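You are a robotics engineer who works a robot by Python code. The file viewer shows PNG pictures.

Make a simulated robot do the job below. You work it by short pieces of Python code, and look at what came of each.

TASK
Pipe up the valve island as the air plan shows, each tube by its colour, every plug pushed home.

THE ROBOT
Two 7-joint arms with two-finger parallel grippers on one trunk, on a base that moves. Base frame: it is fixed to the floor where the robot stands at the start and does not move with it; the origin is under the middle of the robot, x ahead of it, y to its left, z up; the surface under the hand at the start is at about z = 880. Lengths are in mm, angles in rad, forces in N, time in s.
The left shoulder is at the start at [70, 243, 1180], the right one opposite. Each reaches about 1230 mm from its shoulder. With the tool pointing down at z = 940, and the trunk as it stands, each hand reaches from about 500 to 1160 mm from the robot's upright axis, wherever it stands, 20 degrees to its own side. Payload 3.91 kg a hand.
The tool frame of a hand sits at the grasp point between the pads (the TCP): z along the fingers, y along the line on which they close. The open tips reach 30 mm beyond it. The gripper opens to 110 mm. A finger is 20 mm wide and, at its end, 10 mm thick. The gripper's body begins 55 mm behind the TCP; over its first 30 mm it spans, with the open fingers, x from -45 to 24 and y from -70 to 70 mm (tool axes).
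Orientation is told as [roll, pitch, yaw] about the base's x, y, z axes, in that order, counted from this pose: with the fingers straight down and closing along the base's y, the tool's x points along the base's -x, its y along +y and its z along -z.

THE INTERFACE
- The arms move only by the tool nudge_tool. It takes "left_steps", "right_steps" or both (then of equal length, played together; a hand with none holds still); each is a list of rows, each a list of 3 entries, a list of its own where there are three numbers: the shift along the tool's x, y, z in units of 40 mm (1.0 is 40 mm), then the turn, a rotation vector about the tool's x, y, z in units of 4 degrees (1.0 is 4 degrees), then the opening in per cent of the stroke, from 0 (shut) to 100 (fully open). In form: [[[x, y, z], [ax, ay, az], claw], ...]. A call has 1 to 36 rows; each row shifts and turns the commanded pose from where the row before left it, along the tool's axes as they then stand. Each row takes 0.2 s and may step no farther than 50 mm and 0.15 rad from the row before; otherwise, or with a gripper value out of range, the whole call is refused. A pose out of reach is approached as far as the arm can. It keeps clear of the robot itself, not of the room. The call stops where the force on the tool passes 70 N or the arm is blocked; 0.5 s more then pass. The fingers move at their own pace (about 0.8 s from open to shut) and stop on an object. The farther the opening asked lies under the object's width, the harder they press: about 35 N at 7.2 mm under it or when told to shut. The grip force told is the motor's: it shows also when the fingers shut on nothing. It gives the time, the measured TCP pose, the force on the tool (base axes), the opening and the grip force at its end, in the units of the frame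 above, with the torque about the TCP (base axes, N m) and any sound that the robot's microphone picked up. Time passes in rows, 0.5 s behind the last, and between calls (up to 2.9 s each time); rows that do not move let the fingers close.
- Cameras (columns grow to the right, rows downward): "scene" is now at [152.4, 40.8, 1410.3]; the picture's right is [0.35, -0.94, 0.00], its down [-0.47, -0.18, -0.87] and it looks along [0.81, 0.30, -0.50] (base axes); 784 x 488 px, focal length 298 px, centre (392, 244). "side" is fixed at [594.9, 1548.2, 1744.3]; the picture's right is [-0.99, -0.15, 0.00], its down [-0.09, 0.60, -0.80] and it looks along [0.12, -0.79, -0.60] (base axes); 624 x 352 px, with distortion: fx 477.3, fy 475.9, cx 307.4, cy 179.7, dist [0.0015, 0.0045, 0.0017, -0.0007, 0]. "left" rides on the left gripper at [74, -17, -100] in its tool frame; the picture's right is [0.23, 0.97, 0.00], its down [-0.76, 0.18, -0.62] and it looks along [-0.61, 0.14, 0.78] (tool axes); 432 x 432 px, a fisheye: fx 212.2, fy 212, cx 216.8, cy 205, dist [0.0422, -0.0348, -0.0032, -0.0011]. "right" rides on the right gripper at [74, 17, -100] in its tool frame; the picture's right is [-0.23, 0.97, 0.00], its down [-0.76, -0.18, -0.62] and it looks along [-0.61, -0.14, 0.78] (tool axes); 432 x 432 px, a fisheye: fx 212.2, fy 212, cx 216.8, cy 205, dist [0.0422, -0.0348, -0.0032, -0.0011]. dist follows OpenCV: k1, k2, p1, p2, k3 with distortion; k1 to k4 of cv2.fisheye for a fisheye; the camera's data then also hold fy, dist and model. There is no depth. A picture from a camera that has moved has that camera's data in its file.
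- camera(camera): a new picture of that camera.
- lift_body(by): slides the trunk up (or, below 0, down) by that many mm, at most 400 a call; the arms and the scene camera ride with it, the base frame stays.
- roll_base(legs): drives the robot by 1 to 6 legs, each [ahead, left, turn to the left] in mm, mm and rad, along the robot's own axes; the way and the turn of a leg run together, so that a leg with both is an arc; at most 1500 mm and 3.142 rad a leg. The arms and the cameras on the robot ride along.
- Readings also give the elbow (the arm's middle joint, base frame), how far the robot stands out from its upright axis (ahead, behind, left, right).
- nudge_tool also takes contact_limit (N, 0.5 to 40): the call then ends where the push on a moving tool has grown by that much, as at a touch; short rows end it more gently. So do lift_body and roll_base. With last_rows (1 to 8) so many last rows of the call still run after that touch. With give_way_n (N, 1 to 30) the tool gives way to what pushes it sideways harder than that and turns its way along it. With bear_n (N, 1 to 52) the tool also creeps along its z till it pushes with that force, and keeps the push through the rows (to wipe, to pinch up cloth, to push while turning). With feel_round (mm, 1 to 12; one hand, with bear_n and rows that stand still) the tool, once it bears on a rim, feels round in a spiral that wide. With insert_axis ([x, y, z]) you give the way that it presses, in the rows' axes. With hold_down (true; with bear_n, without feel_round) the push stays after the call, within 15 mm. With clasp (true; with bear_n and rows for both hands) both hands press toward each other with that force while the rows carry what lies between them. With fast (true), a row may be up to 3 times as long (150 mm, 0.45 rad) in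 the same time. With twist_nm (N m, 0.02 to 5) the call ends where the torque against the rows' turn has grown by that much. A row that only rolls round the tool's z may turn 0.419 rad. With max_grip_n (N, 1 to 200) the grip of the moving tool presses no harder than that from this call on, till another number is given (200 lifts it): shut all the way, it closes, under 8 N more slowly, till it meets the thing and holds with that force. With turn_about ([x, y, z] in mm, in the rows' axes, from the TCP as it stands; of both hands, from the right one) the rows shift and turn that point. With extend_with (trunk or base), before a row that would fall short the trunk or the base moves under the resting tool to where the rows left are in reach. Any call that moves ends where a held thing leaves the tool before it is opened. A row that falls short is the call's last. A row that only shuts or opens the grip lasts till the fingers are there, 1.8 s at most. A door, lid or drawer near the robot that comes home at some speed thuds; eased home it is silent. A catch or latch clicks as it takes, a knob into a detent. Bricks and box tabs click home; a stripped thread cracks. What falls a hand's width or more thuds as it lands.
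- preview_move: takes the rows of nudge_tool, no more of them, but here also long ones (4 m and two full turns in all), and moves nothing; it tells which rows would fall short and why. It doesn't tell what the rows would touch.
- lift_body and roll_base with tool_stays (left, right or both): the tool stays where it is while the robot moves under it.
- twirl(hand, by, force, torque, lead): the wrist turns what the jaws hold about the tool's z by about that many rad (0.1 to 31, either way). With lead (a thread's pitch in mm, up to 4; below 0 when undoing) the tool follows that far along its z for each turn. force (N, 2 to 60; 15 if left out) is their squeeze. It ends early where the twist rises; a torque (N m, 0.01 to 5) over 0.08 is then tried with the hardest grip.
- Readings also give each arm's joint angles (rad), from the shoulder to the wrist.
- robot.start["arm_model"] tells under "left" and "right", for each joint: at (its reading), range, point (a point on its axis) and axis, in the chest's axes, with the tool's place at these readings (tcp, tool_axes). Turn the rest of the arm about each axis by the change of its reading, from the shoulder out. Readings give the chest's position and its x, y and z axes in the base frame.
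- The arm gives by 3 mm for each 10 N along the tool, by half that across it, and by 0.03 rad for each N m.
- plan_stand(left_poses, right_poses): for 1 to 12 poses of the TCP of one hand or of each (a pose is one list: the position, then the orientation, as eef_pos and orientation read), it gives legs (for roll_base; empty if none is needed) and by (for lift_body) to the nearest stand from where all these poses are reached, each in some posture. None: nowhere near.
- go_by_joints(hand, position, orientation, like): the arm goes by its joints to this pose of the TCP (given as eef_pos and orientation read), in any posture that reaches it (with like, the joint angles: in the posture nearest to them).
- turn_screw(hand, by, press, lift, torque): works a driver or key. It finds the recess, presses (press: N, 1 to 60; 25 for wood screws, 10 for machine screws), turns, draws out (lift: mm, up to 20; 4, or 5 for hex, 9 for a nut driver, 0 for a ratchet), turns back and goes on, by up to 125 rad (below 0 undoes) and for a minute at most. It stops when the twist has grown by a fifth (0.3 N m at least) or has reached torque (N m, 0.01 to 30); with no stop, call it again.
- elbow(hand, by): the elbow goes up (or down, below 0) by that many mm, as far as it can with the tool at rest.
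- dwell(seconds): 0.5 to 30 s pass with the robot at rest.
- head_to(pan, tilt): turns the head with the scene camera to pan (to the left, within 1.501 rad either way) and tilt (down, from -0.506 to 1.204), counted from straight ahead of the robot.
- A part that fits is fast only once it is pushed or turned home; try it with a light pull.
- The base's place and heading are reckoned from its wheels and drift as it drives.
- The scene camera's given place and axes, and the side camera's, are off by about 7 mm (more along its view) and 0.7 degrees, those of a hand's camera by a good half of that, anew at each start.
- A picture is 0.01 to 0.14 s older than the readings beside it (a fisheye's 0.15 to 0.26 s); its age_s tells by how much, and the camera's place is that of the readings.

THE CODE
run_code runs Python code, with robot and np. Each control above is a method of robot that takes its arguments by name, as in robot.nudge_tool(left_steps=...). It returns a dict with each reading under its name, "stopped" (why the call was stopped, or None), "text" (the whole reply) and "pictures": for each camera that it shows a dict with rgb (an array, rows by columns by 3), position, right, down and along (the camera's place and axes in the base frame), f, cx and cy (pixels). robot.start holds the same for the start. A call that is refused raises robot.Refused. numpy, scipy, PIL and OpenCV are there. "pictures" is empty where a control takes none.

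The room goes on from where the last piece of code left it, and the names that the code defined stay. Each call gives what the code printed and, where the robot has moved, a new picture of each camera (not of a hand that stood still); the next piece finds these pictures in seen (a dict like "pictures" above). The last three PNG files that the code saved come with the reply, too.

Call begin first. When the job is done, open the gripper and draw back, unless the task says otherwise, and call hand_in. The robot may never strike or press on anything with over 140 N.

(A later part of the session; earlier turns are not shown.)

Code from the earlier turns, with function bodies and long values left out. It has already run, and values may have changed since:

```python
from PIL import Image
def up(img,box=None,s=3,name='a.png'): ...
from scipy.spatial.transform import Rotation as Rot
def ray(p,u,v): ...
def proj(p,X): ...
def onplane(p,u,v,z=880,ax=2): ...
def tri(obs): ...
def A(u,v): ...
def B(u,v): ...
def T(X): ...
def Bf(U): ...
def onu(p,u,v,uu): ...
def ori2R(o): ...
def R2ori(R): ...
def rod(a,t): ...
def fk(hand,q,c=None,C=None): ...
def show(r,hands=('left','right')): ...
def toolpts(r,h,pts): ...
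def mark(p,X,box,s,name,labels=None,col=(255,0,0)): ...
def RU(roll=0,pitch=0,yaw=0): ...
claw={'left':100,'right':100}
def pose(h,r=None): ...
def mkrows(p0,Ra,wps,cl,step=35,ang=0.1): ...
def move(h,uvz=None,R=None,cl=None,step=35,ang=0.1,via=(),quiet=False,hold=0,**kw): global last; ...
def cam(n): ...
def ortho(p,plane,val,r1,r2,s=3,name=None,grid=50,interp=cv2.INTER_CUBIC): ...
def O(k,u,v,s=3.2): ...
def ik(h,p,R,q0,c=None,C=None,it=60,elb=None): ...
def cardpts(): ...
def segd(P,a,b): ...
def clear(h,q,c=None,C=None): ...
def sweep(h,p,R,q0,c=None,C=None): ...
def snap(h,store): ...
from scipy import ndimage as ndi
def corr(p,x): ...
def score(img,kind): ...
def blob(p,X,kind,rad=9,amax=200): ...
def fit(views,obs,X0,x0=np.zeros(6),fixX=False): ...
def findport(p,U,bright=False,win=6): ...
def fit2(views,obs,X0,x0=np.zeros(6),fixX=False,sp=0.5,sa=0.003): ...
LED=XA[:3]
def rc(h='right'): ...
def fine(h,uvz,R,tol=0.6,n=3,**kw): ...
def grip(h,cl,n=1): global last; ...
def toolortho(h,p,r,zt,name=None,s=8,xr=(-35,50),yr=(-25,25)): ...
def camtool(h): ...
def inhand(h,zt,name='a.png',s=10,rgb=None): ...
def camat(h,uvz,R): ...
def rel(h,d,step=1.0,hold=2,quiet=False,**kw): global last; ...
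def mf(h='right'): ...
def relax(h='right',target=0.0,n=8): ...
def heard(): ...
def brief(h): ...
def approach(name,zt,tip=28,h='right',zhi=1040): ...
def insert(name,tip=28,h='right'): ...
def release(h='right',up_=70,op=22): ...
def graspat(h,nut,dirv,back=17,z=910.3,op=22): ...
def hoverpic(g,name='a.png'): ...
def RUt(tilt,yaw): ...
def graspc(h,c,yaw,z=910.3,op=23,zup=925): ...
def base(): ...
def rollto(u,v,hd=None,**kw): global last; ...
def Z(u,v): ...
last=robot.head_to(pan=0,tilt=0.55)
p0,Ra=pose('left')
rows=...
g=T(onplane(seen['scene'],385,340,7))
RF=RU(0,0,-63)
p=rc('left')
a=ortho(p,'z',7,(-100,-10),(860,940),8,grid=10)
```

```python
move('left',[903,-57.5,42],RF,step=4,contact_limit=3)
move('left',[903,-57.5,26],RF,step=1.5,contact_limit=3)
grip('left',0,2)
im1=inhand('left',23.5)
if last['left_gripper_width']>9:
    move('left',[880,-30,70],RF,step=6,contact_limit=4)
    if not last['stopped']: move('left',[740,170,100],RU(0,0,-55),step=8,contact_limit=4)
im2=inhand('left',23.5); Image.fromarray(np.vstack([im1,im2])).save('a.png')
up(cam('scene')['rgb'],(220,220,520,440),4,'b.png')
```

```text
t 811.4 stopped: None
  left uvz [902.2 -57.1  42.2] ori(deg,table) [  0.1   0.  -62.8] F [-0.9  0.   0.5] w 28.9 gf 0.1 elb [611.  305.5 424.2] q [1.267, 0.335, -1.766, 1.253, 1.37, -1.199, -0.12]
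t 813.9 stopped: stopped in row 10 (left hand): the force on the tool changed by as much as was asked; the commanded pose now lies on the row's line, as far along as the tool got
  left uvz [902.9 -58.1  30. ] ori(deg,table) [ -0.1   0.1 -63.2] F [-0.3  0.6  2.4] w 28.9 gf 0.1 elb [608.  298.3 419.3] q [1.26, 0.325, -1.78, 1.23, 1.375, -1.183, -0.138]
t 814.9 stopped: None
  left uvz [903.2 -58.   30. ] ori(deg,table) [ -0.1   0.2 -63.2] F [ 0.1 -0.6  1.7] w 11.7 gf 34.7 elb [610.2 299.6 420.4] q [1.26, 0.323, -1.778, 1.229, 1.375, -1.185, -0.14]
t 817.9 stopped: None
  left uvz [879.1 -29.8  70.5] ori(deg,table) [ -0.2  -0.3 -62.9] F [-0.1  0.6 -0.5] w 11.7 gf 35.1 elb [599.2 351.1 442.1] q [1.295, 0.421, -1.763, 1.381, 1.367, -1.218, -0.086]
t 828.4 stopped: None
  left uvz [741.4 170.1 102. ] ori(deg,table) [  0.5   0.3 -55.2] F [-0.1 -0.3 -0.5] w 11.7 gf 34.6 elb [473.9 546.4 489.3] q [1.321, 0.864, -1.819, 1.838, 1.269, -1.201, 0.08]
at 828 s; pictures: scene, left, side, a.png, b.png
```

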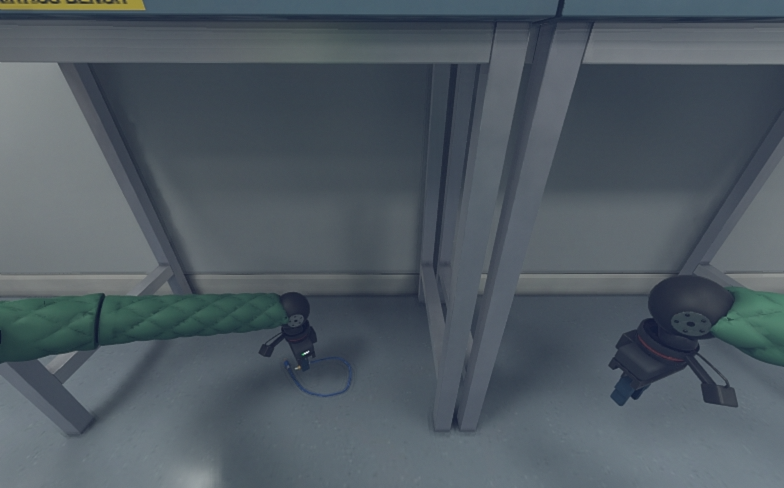

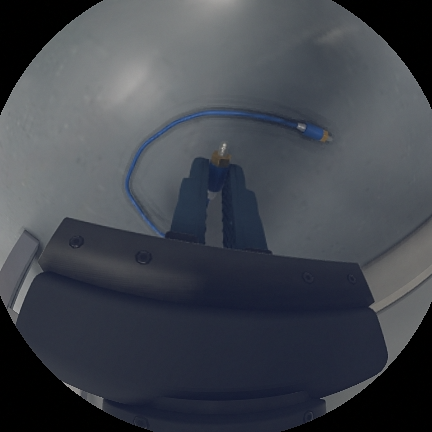

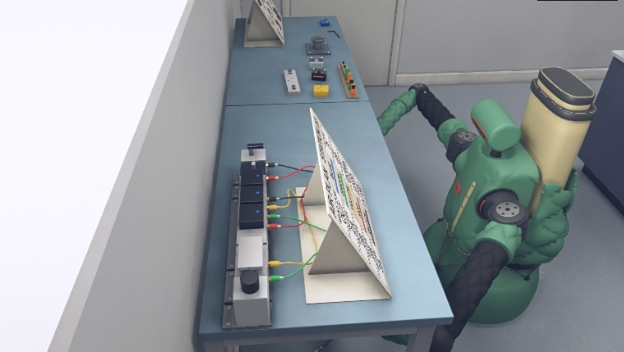

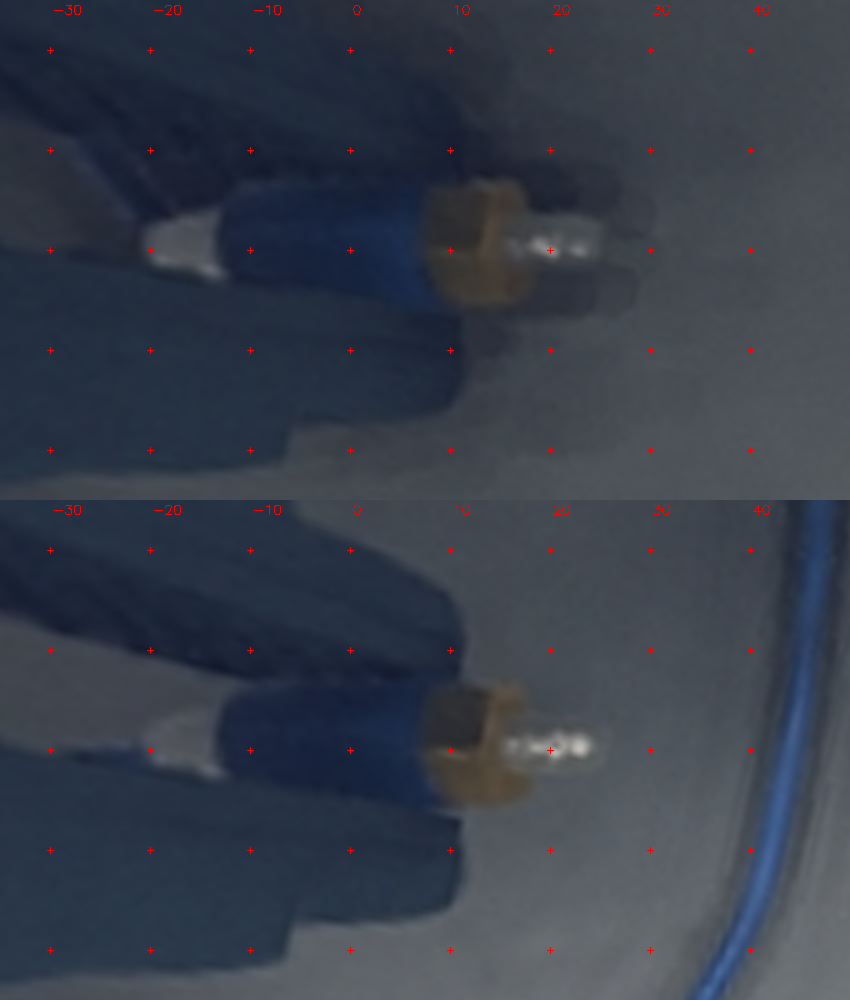

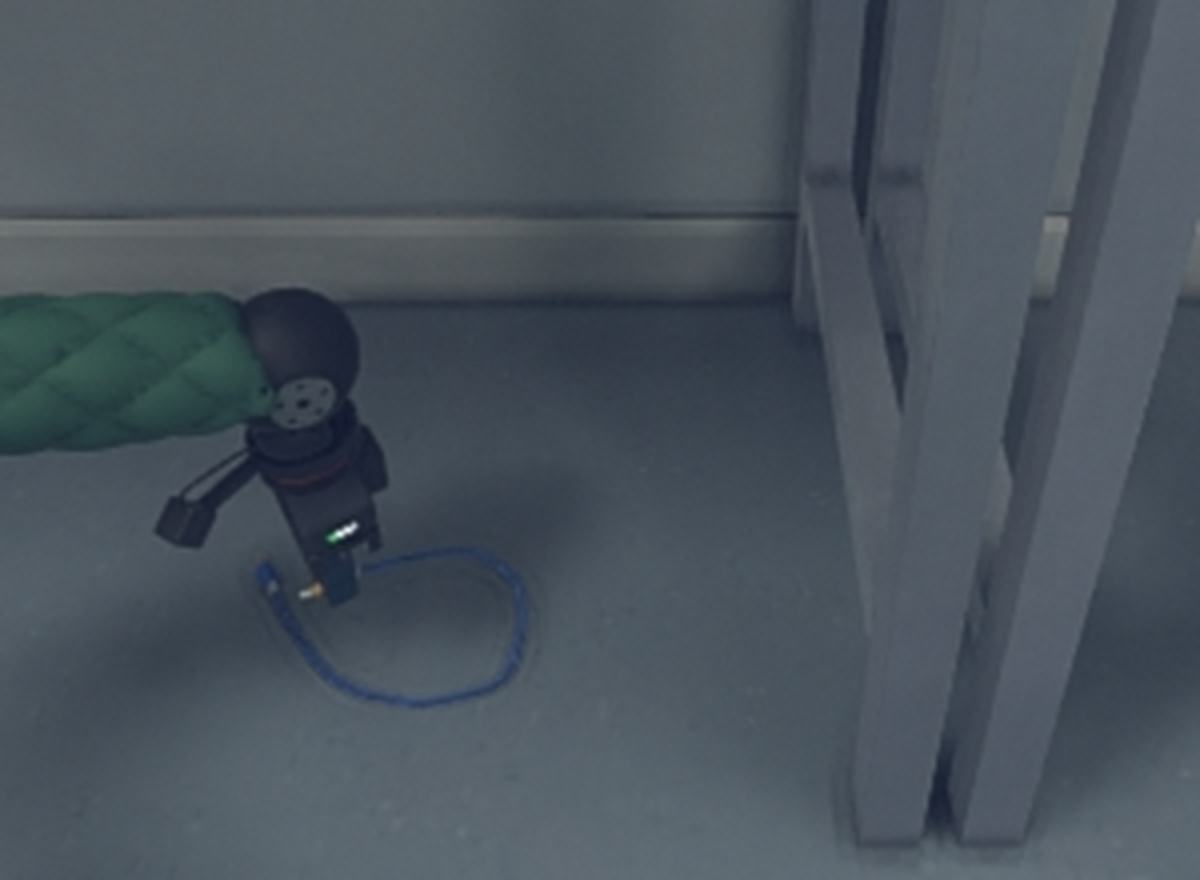

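```python
move('left',[620,230,330],RU(0,0,-70),step=15)
move('left',[540,280,400],RU(0,0,-90),step=15)
rollto(-120,-80)
for d in (300,300,295):
    last=robot.lift_body(by=d); print(last['stopped'],last['trunk travel left (down, up)'])
    if last['stopped']: break
show(last)
last=robot.head_to(pan=0.35,tilt=0.8)
inhand('left',23.5)
```

```text
t 832.6 stopped: None
  left uvz [619.8 232.4 329.2] ori(deg,table) [ -0.1  -0.3 -69.9] F [ 0.2  0.4 -0.8] w 11.7 gf 34.9 elb [343.4 649.4 588.3] q [1.602, 1.189, -1.745, 2.262, 1.485, -1.443, -0.154]
t 834.6 stopped: None
  left uvz [538.8 279.4 401.3] ori(deg,table) [  0.1  -0.  -90.1] F [-0.7 -0.9  0.5] w 11.7 gf 34.8 elb [243.1 684.9 592.5] q [1.679, 1.391, -1.663, 2.417, 1.588, -1.562, -0.557]
base (array([-122.3,  -77.7]), 0.005500000000000005) None
None [-329.0, 611.0]
None [-629.0, 311.0]
None [-924.0, 16.0]
t 850.5 stopped: None
  left uvz [ 377.2  286.7 1295.5] ori(deg,table) [  0.1   0.1 -90.1] F [0.1 0.2 0.2] w 11.7 gf 34.7 elb [  76.1  692.1 1488.9] q [1.695, 1.395, -1.674, 2.424, 1.593, -1.566, -0.555]
  right uvz [ 354.2 -488.7 1227.9] ori(deg,table) [ 0.1 -0.2 20. ] F [0.6 0.6 0.3] w 24.5 gf 0.1 elb [  13.6 -858.7 1474.6] q [1.646, 1.532, -1.789, 2.431, 1.461, -1.471, 0.564]
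at 852 s; pictures: scene, right, left, side, a.png
```

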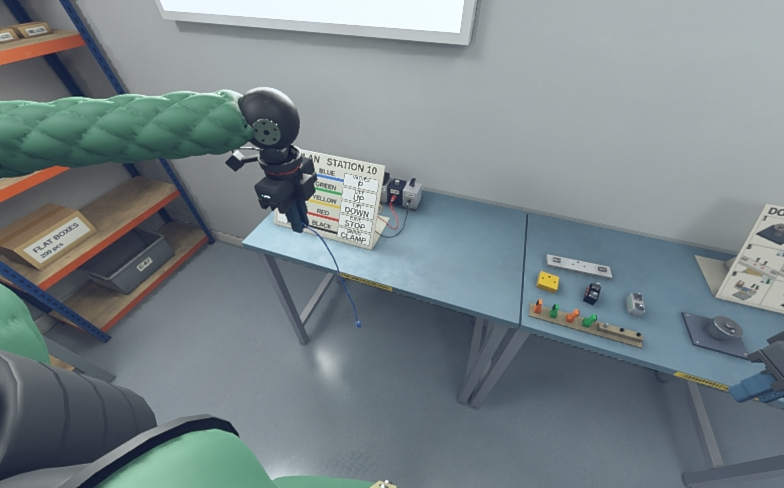

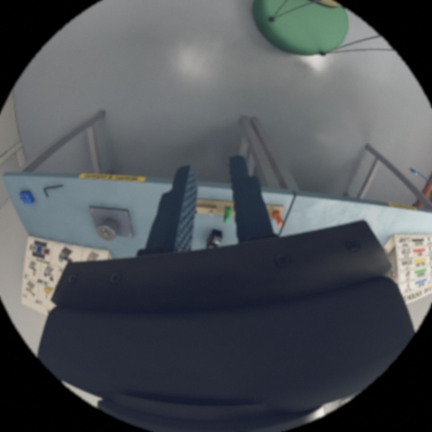

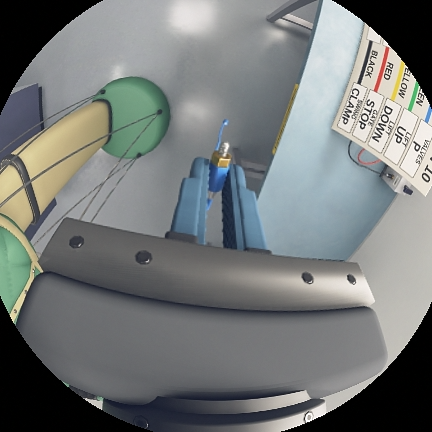

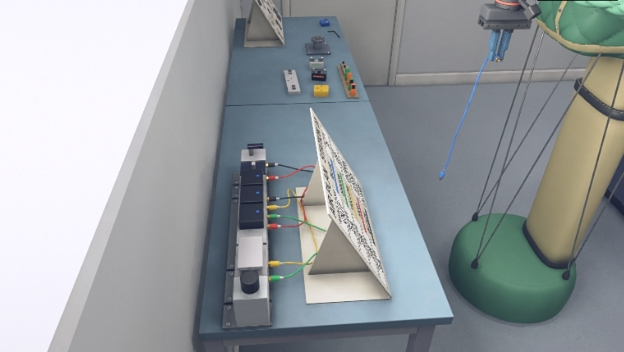

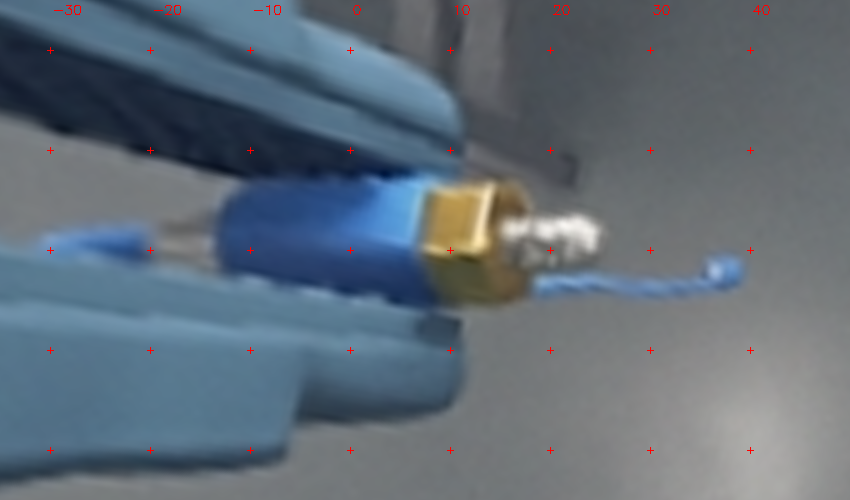

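```python
move('right',[380,-760,1250],RU(0,0,60),ang=0.12)
move('left',[440,-20,1430],RU(0,0,-90),step=15)
robot.dwell(seconds=2)
rollto(-120,100)
rollto(268,100)
show(last)
last=robot.head_to(pan=0.1,tilt=0.85)
```

```text
t 857.7 stopped: None
  right uvz [ 379.6 -758.5 1248.5] ori(deg,table) [ 0.2  0.1 60. ] F [ 0.4 -0.1 -1.6] w 24.5 gf 0.0 elb [-118.7 -856.6 1474.8] q [1.574, 1.775, -1.646, 2.042, 1.539, -1.506, -0.771]
t 863.5 stopped: None
  left uvz [ 439.   -18.3 1431.7] ori(deg,table) [  0.2   0.1 -90.2] F [-0.   1.2  0. ] w 11.7 gf 35.3 elb [ 376.7  483.4 1585.6] q [1.803, 0.688, -1.504, 2.218, 1.836, -1.632, -0.04]
base (array([-122.1,  101.2]), 0.012499999999999983) None
base (array([283.1, 103.1]), 0.016499999999999987) None
t 871.4 stopped: None
  left uvz [ 839.1  166.5 1432.5] ori(deg,table) [  0.1   0.1 -89.8] F [-0.7  0.7 -0.1] w 11.7 gf 35.2 elb [ 767.5  665.6 1586.4] q [1.805, 0.691, -1.503, 2.222, 1.838, -1.632, -0.037]
  right uvz [ 784.5 -574.9 1250.1] ori(deg,table) [ 0.3  0.  60.5] F [-0.1  0.   0.4] w 24.5 gf 0.1 elb [ 285.4 -678.7 1477.6] q [1.583, 1.782, -1.649, 2.056, 1.534, -1.508, -0.766]
at 873 s; pictures: scene, right, left, side
```

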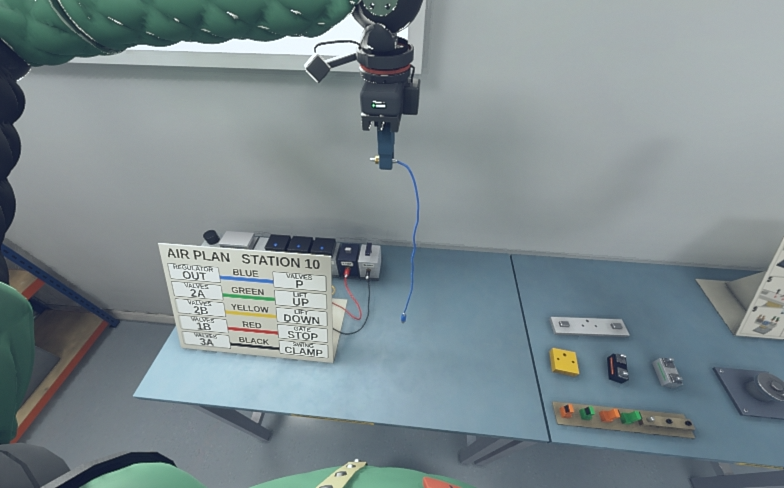

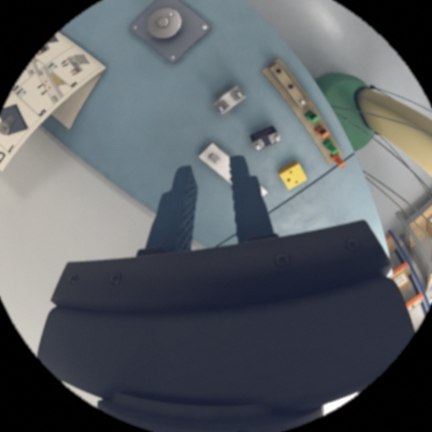

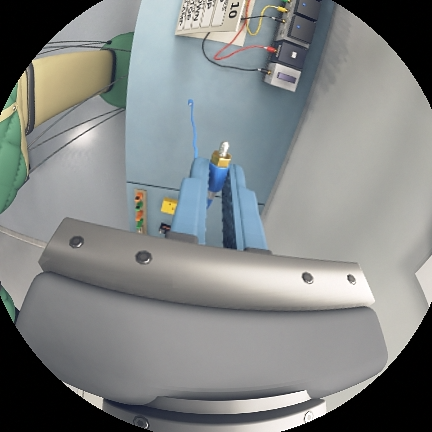

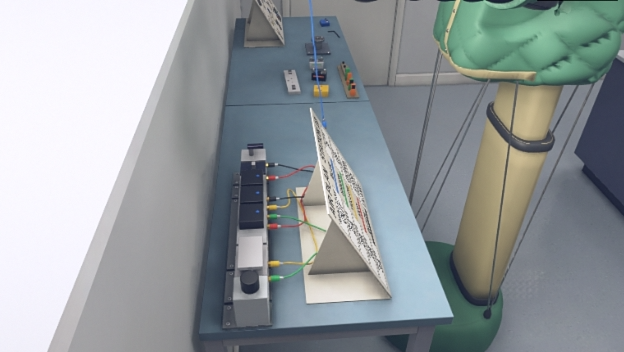

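```python
move('left',[860,-20,1420],RU(0,0,-90),step=12)
rollto(268,400,0.005,tool_stays='left'); show(last)
robot.dwell(seconds=3)
move('left',[865,30,1350],RU(0,0,-90),step=6)
move('left',[875,150,1230],RU(0,0,-90),step=8); print(clear('left',last['left_joint angles']))
robot.dwell(seconds=2)
up(cam('scene')['rgb'],(420,140,720,420),3.5,'a.png')
```

```text
t 879.9 stopped: None
  left uvz [ 862.9  -20.7 1417.5] ori(deg,table) [  0.2   0.1 -89.8] F [-0.1  0.  -0.4] w 11.7 gf 34.8 elb [ 858.4  487.4 1594.2] q [1.785, 0.319, -1.527, 1.984, 1.794, -1.588, 0.089]
base (array([272.2, 397.1]), 0.010499999999999982) None
t 887.0 stopped: None
  left uvz [ 865.8  -13.8 1417.4] ori(deg,table) [  0.1   0.3 -89.5] F [-0.5 -0.2 -0.3] w 11.7 gf 35.0 elb [ 842.   495.8 1597.9] q [1.792, -0.215, -1.538, 1.415, 1.78, -1.587, 0.056]
  right uvz [ 771.9 -279.4 1249.4] ori(deg,table) [ 0.3  0.  60.5] F [-0.4 -0.  -0.1] w 24.5 gf 0.1 elb [ 274.9 -384.7 1476.7] q [1.583, 1.777, -1.648, 2.063, 1.531, -1.511, -0.752]
t 893.1 stopped: None
  left uvz [ 863.7   29.  1350.3] ori(deg,table) [  0.1  -0.2 -90. ] F [-0.4  0.2 -1.2] w 11.7 gf 35.1 elb [ 857.9  539.1 1559.6] q [1.723, -0.131, -1.595, 1.55, 1.714, -1.52, 0.087]
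t 898.0 stopped: None
  left uvz [ 874.6  151.2 1229. ] ori(deg,table) [ -0.1   0.4 -90. ] F [-0.  -0.2  0. ] w 11.7 gf 35.0 elb [ 874.8  652.5 1505.5] q [1.625, 0.073, -1.73, 1.761, 1.588, -1.408, 0.094]
(np.float64(245.21061703050555), array([ 883.6,  643.3, 1502.7]))
at 900 s; pictures: scene, right, left, side, a.png
```

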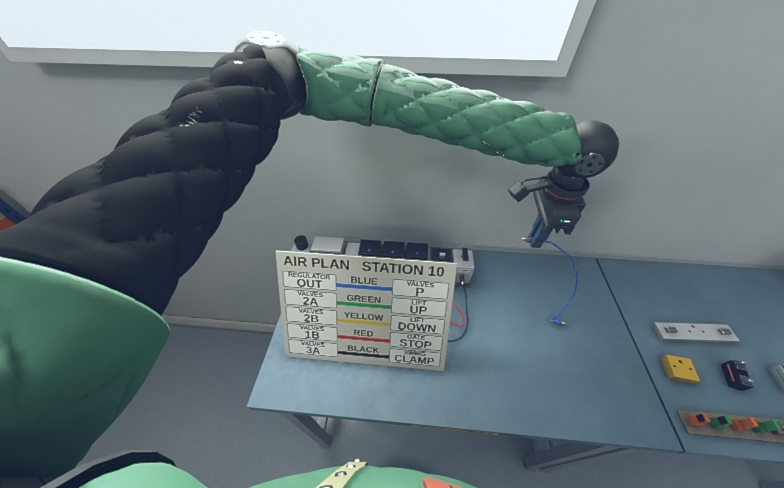

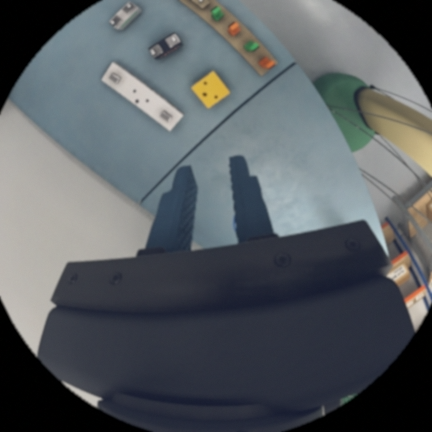

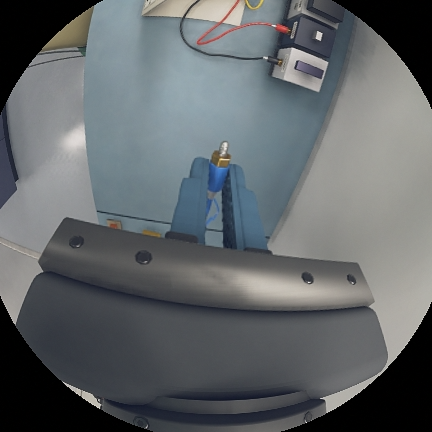

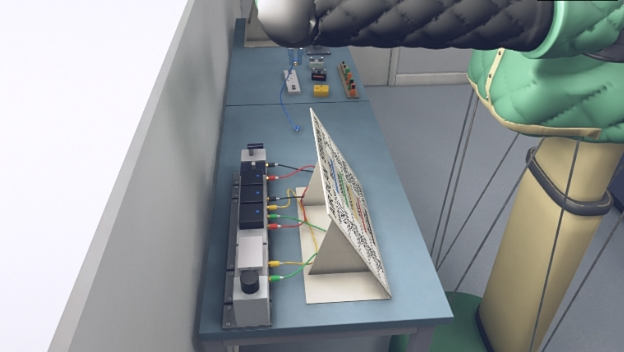

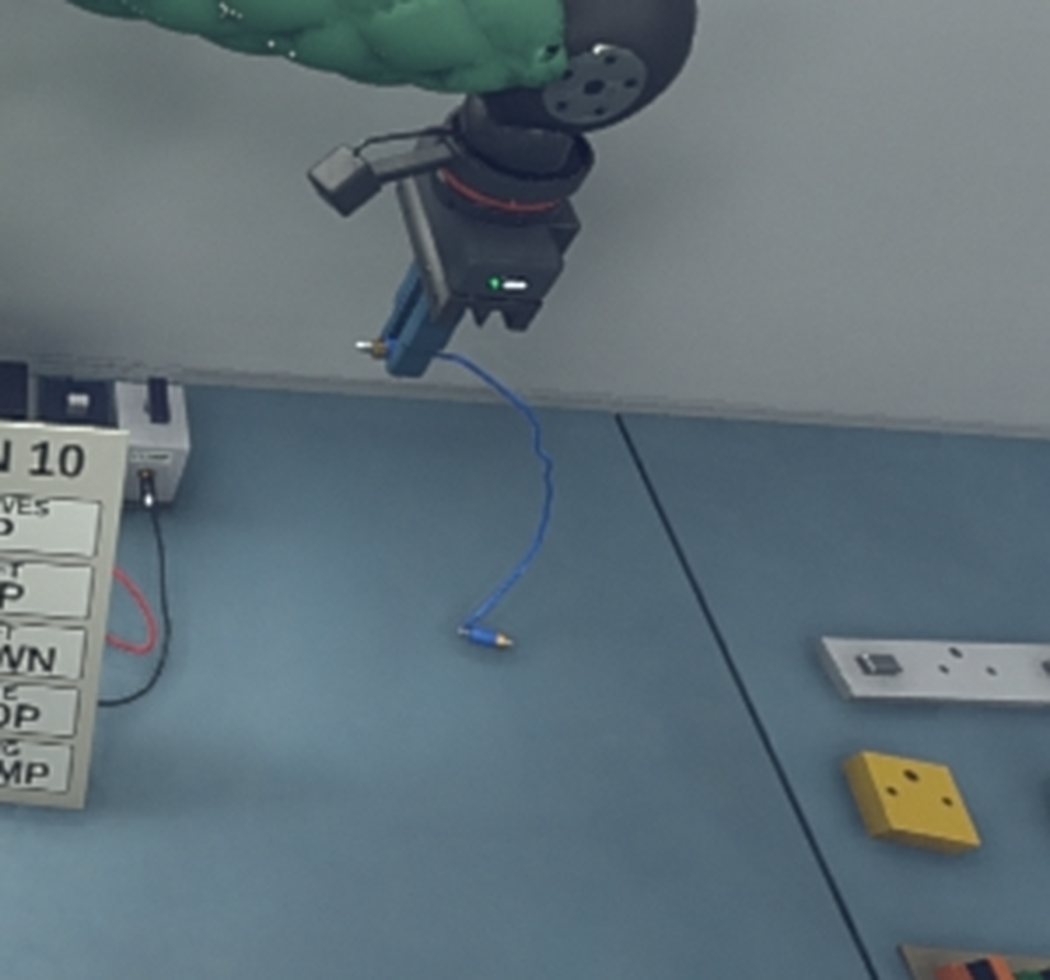

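```python
move('left',[935,290,1150],RU(0,0,-90),step=8); print(clear('left',last['left_joint angles']))
robot.dwell(seconds=2)
s4=cam('scene'); up(s4['rgb'],(420,200,680,400),4,'a.png')
```

```text
t 904.8 stopped: None
  left uvz [ 935.4  289.4 1149.4] ori(deg,table) [ -0.1  -0.1 -90.1] F [ 0.1 -1.   0.3] w 11.7 gf 35.0 elb [ 854.9  773.7 1466.8] q [1.557, 0.304, -1.817, 1.817, 1.491, -1.325, -0.065]
(np.float64(168.42762326543183), array([ 866.4,  769.2, 1465. ]))
at 907 s; pictures: scene, left, side, a.png
```

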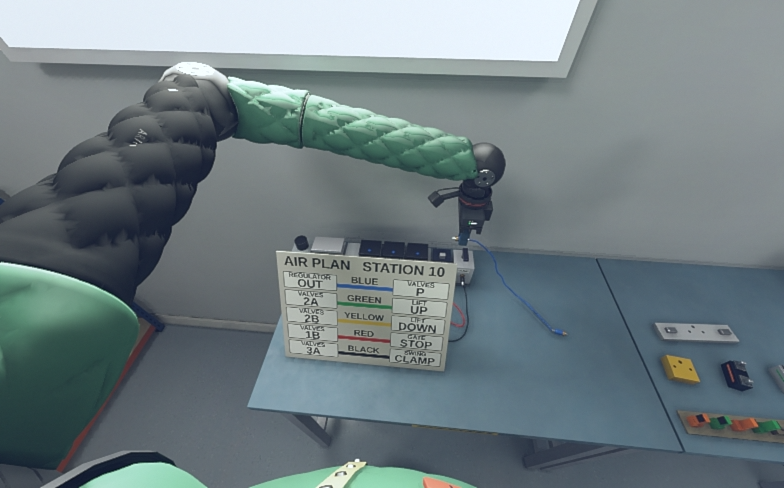

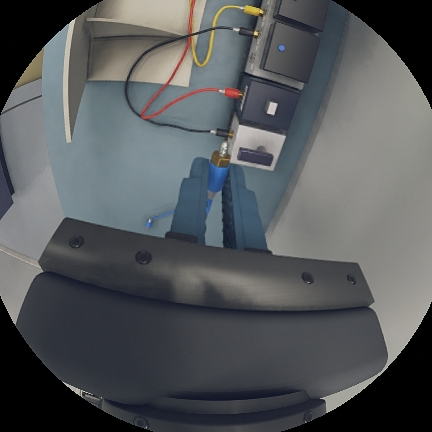

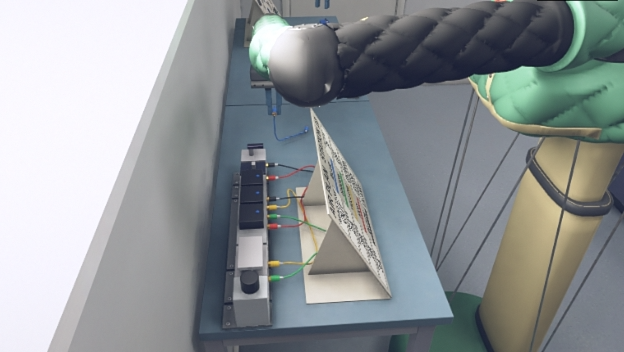

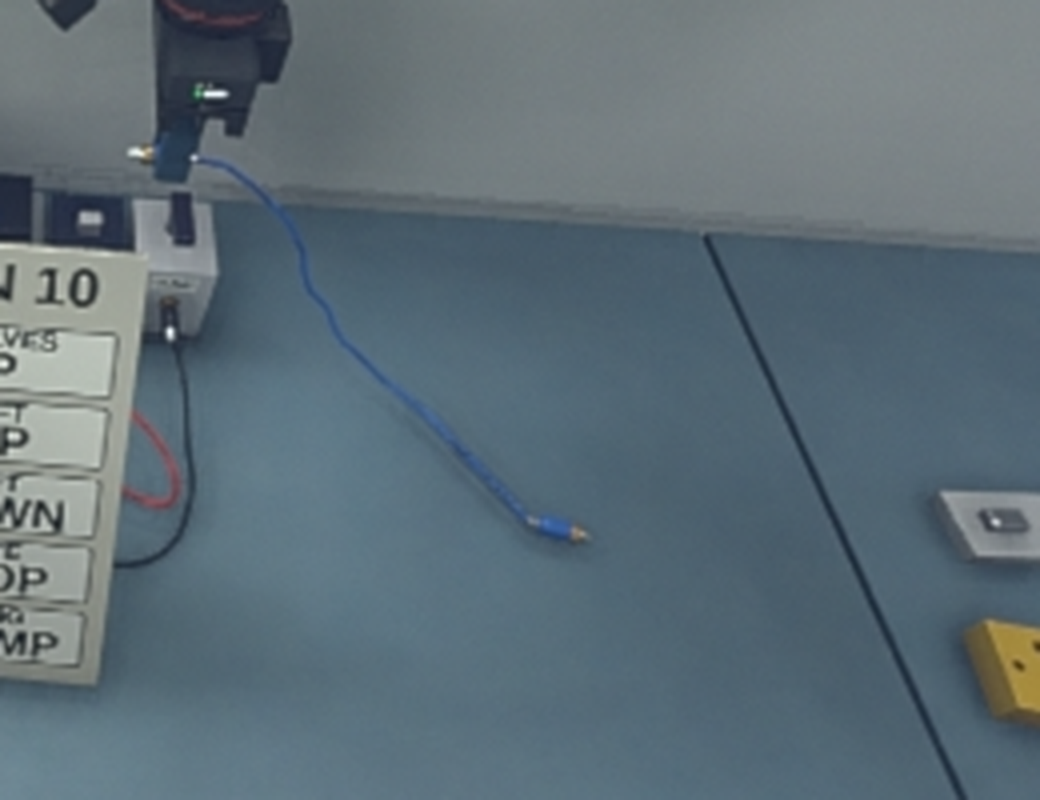

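```python
g=T(onplane(s4,420+555/4,200+528/4,886))+[8,10,0]; print(g)
move('right',[800,-150,1080],RU(0,0,80),cl=40,step=25,quiet=True)
last=robot.elbow(hand='right',by=40)
move('right',[g[0],g[1]-15,960],RU(0,0,78),step=12)
hoverpic(g)
```

```text
[834.6 -10.9 886. ]
t 915.7 stopped: None
  right uvz [833.5 -26.6 961.2] ori(deg,table) [ 0.2 -0.1 78. ] F [-0.5  0.8 -0.2] w 43.8 gf 0.0 elb [ 556.4 -340.2 1441.4] q [1.443, 1.223, -2.129, 2.037, 1.173, -0.997, -0.401]
at 916 s; pictures: scene, right, side, a.png
```

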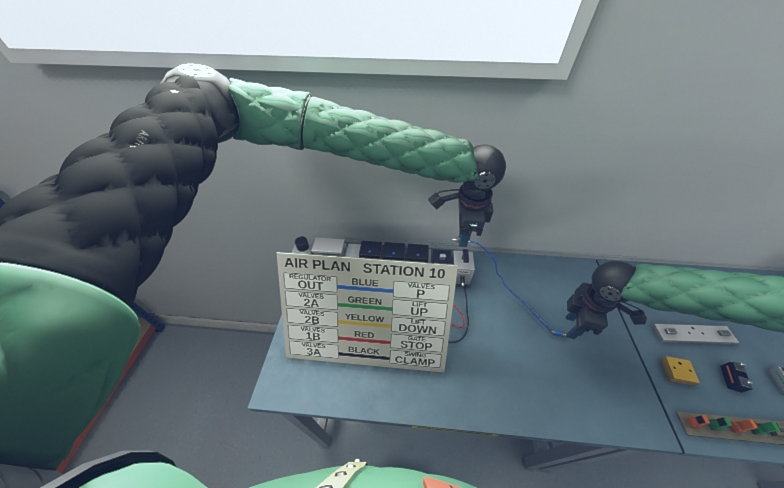

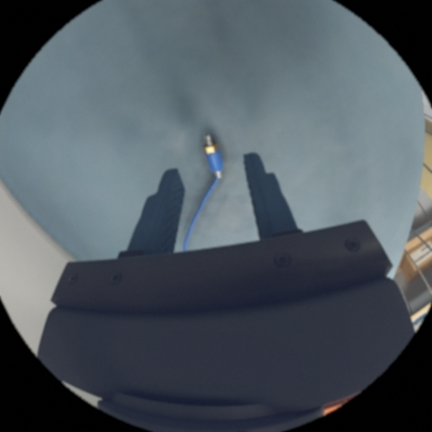

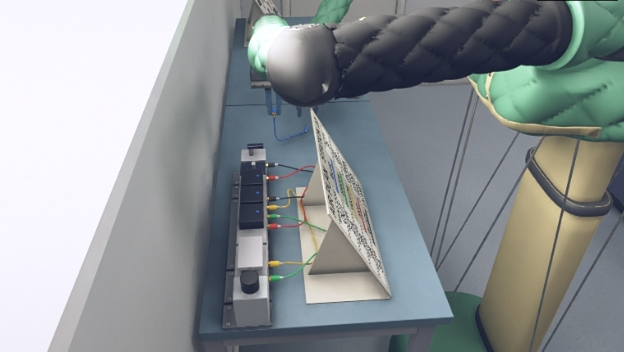

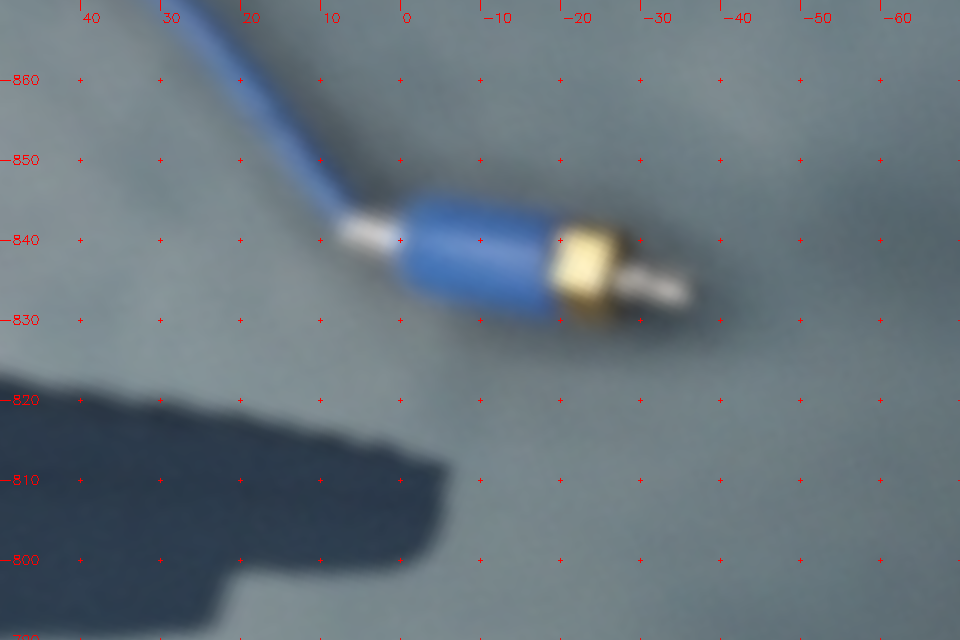

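```python
ZT=graspc('right',(838.3,-10),80); print(ZT)
if ZT:
    im1=inhand('right',ZT)
    move('right',[870,30,1000],RU(0,0,90),step=10)
    move('right',[950,60,1180],RU(0,0,120),step=12)
    im2=inhand('right',ZT); Image.fromarray(np.vstack([im1,im2])).save('a.png')
```

```text
t 920.2 stopped: None
  right uvz [838.1 -10.4 911. ] ori(deg,table) [-0.  -0.1 79.6] F [-0.2  0.8  0.3] w 25.4 gf 0.1 elb [ 594.9 -318.9 1419.3] q [1.388, 1.145, -2.154, 1.976, 1.126, -0.93, -0.367]
  uvz [837.9 -10.6 911.7] F [ 0.1  0.4 -0.4] w 25.4  
t 921.8 stopped: None
  right uvz [837.9 -10.5 911.4] ori(deg,table) [-0.1  0.4 79.6] F [-0.2 -0.8  0.4] w 11.8 gf 34.8 elb [ 594.3 -322.5 1417.6] q [1.386, 1.141, -2.154, 1.974, 1.121, -0.935, -0.36]
25.25
t 924.4 stopped: None
  right uvz [ 869.4   30.3 1000.8] ori(deg,table) [ 0.1 -0.2 89.9] F [ 0.  -0.7 -0.4] w 11.8 gf 35.3 elb [ 603.1 -314.4 1448.8] q [1.499, 1.133, -2.101, 2.046, 1.236, -1.061, -0.541]
t 928.9 stopped: None
  right uvz [ 949.5   59.9 1178. ] ori(deg,table) [  0.2  -0.2 120. ] F [ 1.3 -0.4 -0.8] w 11.8 gf 34.3 elb [ 628.3 -303.1 1512.1] q [1.766, 1.087, -2.004, 2.035, 1.531, -1.299, -1.141]
at 929 s; pictures: scene, right, side, a.png
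```

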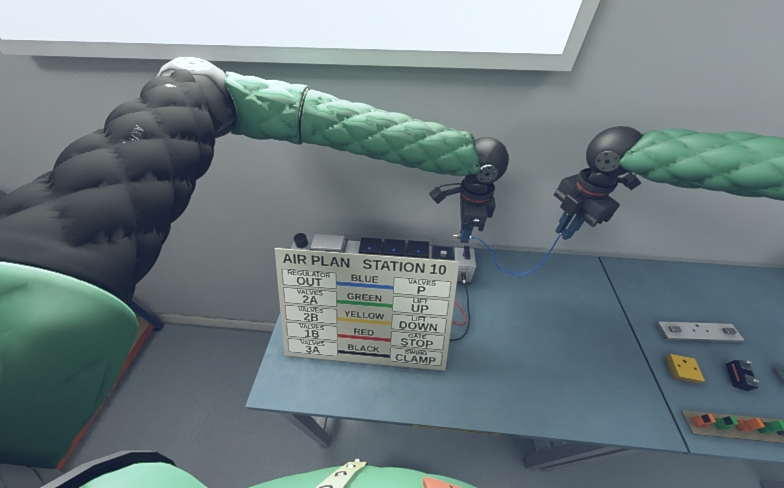

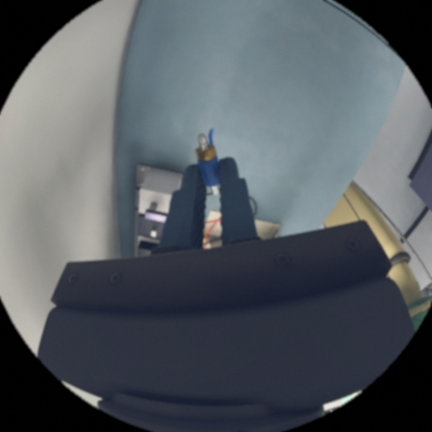

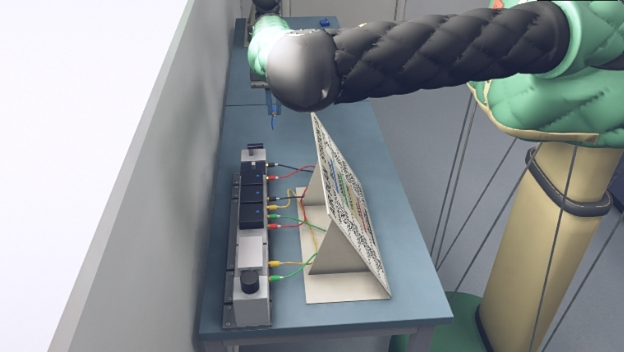

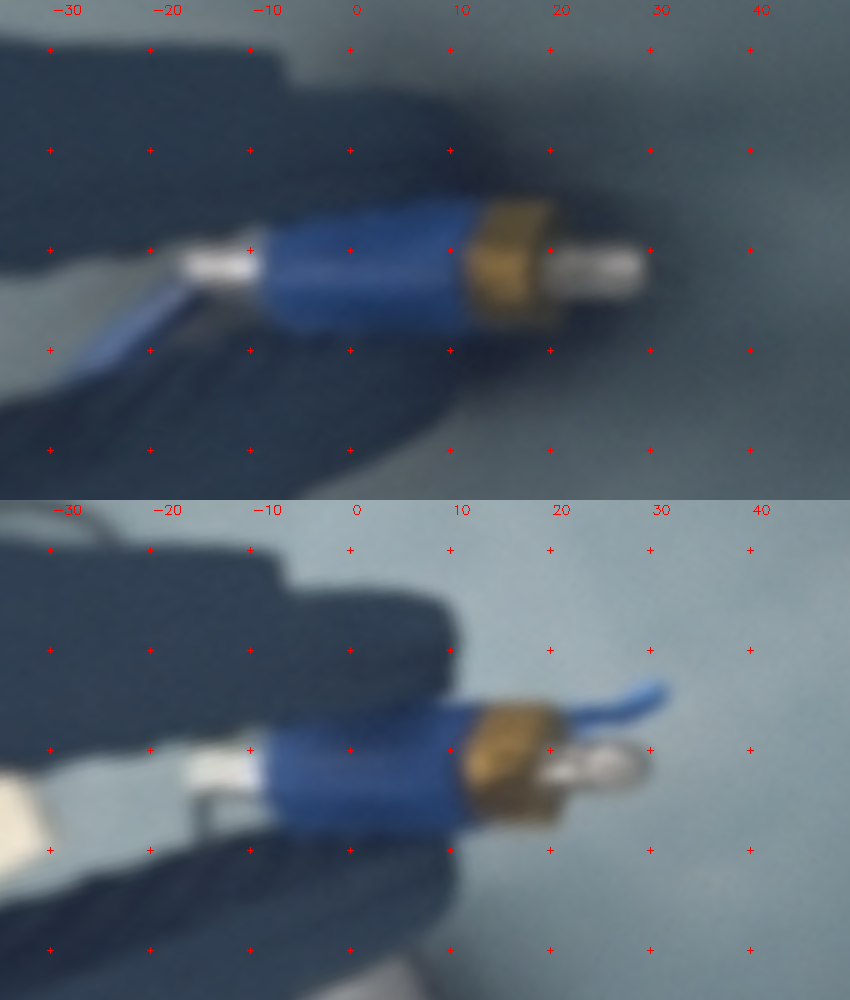

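```python
def move2(L,R_,n=None,step=14,**kw):
    global last
    out={}; N=1
    for h,(U,R) in (('left',L),('right',R_)):
        p0,Ra=pose(h); rv=Rot.from_matrix(Ra.T@R).as_rotvec(); N=max(N,int(np.ceil(max(np.linalg.norm(Bf(U)-p0)/step,np.linalg.norm(rv)/0.08))))
    N=min(N,36)
    for h,(U,R) in (('left',L),('right',R_)):
        p0,Ra=pose(h); rv=Rot.from_matrix(Ra.T@R).as_rotvec(); dp=(Bf(U)-p0)/N; dR=Rot.from_rotvec(rv/N).as_matrix(); rows=[]; Rc=Ra.copy()
        for i in range(N):
            rows.append([list(map(float,Rc.T@dp/40)),list(map(float,np.degrees(rv/N)/4)),float(claw[h])]); Rc=Rc@dR
        out[h+'_steps']=rows
    last=robot.nudge_tool(**out,**kw); show(last)
W=[]
def both():
    robot.dwell(seconds=0.5)
    for h in('left','right'): W.append((h,rc(h)))
move2(([955,400,1160],RU(0,0,-100)),([955,160,1160],RU(0,0,120))); both()
move2(([955,530,1160],RU(0,0,-120)),([955,290,1160],RU(0,0,130))); both()
move2(([955,680,1160],RU(0,0,-135)),([955,440,1150],RU(0,0,150))); both()
move2(([950,790,1160],RU(0,0,-160)),([945,540,1130],RU(0,0,170))); both()
Image.fromarray(np.vstack([np.hstack([W[i][1]['rgb'][:280] for i in range(k,8,2)]) for k in (0,1)])).save('a.png')
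```

```text
t 931.3 stopped: None
  left uvz [ 954.9  398.1 1159.6] ori(deg,table) [ -0.2  -0.2 -99.7] F [ 0.7 -0.6 -0.6] w 11.7 gf 35.1 elb [ 825.   870.9 1477.7] q [1.573, 0.494, -1.822, 1.901, 1.484, -1.328, -0.339]
  right uvz [ 957.2  160.2 1160.8] ori(deg,table) [ -0.2  -0.1 120.3] F [ 0.1  0.6 -0.3] w 11.8 gf 35.3 elb [ 699.8 -248.5 1512.5] q [1.684, 0.922, -1.97, 2.026, 1.485, -1.257, -0.977]
t 934.9 stopped: None
  left uvz [ 955.   531.2 1160.1] ori(deg,table) [   0.2   -0.2 -120.3] F [0.  0.1 0.6] w 11.7 gf 35.3 elb [ 754.4  980.5 1483.9] q [1.6, 0.726, -1.852, 1.991, 1.471, -1.318, -0.84]
  right uvz [ 954.3  290.6 1159.6] ori(deg,table) [  0.1   0.2 129.7] F [-0.2 -0.8 -0.4] w 11.8 gf 35.8 elb [ 781.8 -158.3 1506.6] q [1.665, 0.7, -1.934, 1.995, 1.499, -1.265, -0.949]
t 938.2 stopped: None
  left uvz [ 955.3  680.8 1161.1] ori(deg,table) [   0.1   -0.1 -135. ] F [-0.5 -0.3 -0.1] w 11.7 gf 35.0 elb [ 661.6 1068.7 1488.9] q [1.604, 0.97, -1.869, 2.005, 1.463, -1.312, -1.323]
  right uvz [ 953.1  439.9 1149. ] ori(deg,table) [  0.1  -0.2 150.3] F [-0.5 -0.3 -0.2] w 11.8 gf 35.1 elb [ 849.2  -35.8 1493.3] q [1.606, 0.436, -1.883, 1.871, 1.504, -1.272, -1.164]
t 940.9 stopped: None
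  left uvz [ 951.7  789.1 1159.4] ori(deg,table) [   0.    -0.1 -159.9] F [-0.  -0.1  0.5] w 11.7 gf 34.8 elb [ 588.8 1118.9 1484.1] q [1.56, 1.133, -1.833, 1.972, 1.449, -1.321, -1.951]
  right uvz [ 947.2  540.2 1131. ] ori(deg,table) [ -0.1   0.1 169.8] F [-0.3 -0.1 -0.5] w 11.8 gf 34.6 elb [ 874.5   58.1 1476.3] q [1.552, 0.257, -1.871, 1.751, 1.485, -1.269, -1.436]
at 941 s; pictures: scene, right, left, side, a.png
```

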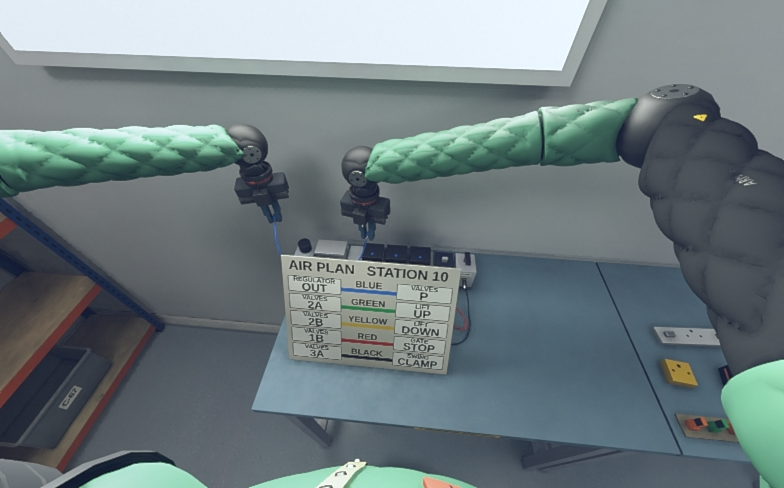

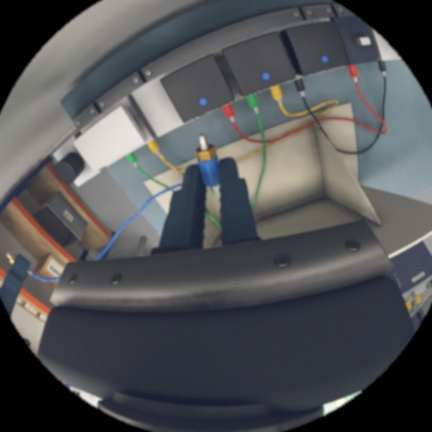

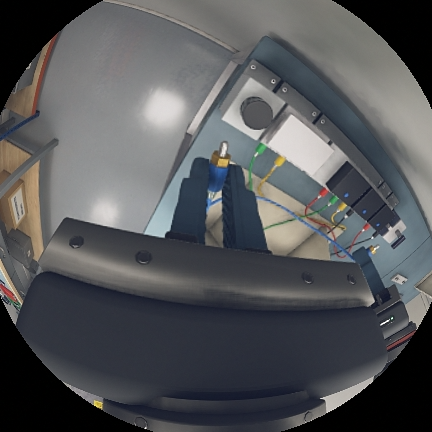

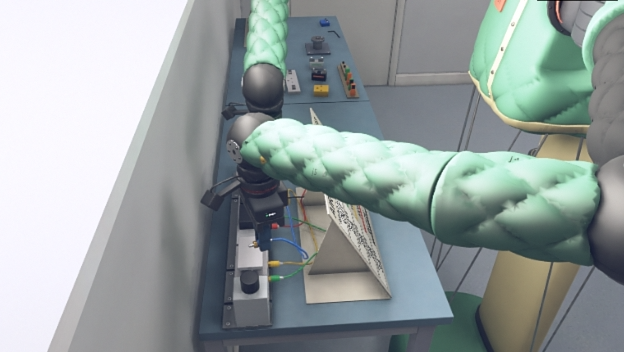

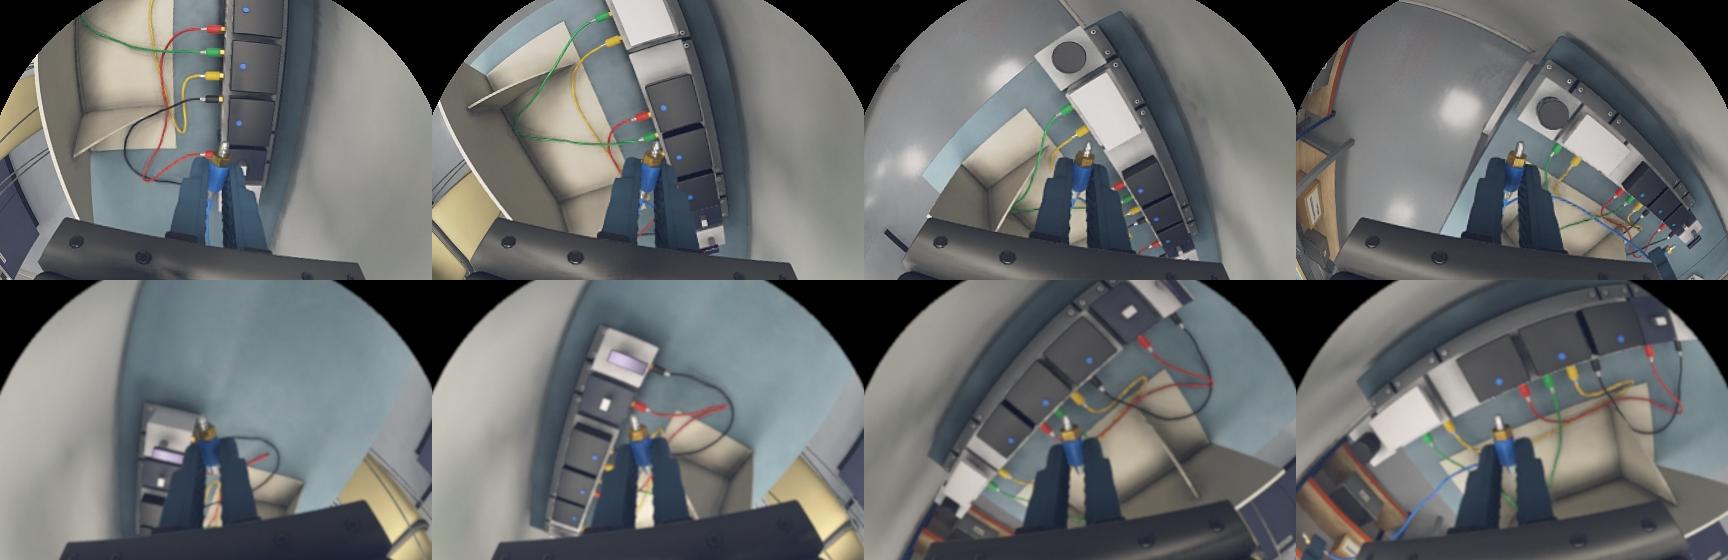

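```python
LU=T(LED); print(LU)
cands=[]
for i,(h,p) in enumerate(W):
    s=score(p['rgb'],'led'); lab,n=ndi.label(s>25)
    for k in range(1,n+1):
        m=lab==k
        if 4<=m.sum()<90:
            ww=np.where(ndi.binary_dilation(m),np.maximum(s,0),0); cy,cx=ndi.center_of_mass(ww); U=T(onplane(p,cx+.5,cy+.5,997))
            d=U-LU; j=np.linalg.norm(d,axis=1).argmin()
            if np.linalg.norm(d[j])<36: cands.append((i,j,d[j][:2],(cx+.5,cy+.5))); print(i,h,j,d[j][:2],m.sum())
```

```text
[[986.6 509.3 997.1]
 [987.1 437.2 997. ]
 [987.6 365.  996.7]]
0 left 0 [-8.4 31.2] 27
0 left 1 [-6.6 31.3] 29
0 left 2 [-4.8 31.9] 29
2 left 0 [-8.4 30.1] 29
2 left 1 [-6.5 30.5] 24
2 left 2 [-4.8 30.6] 19
3 right 2 [-3.5 31.1] 20
3 right 1 [-5.1 30.4] 13
3 right 0 [-6.9 29.8] 9
4 left 0 [-8.9 30.5] 18
4 left 1 [-7.1 30.9] 11
4 left 2 [-5.1 31.4] 8
5 right 2 [-4.3 33.3] 27
5 right 1 [-5.9 33.1] 25
5 right 0 [-7.8 32.9] 21
6 left 0 [-8.3 30.2] 9
6 left 1 [-6.7 29.8] 6
6 left 2 [-4.9 29.9] 4
7 right 2 [-5.3 31.6] 30
7 right 1 [-7.1 31.9] 41
7 right 0 [-9.  32.4] 40
at 941 s; pictures: none, as the robot has not moved
```

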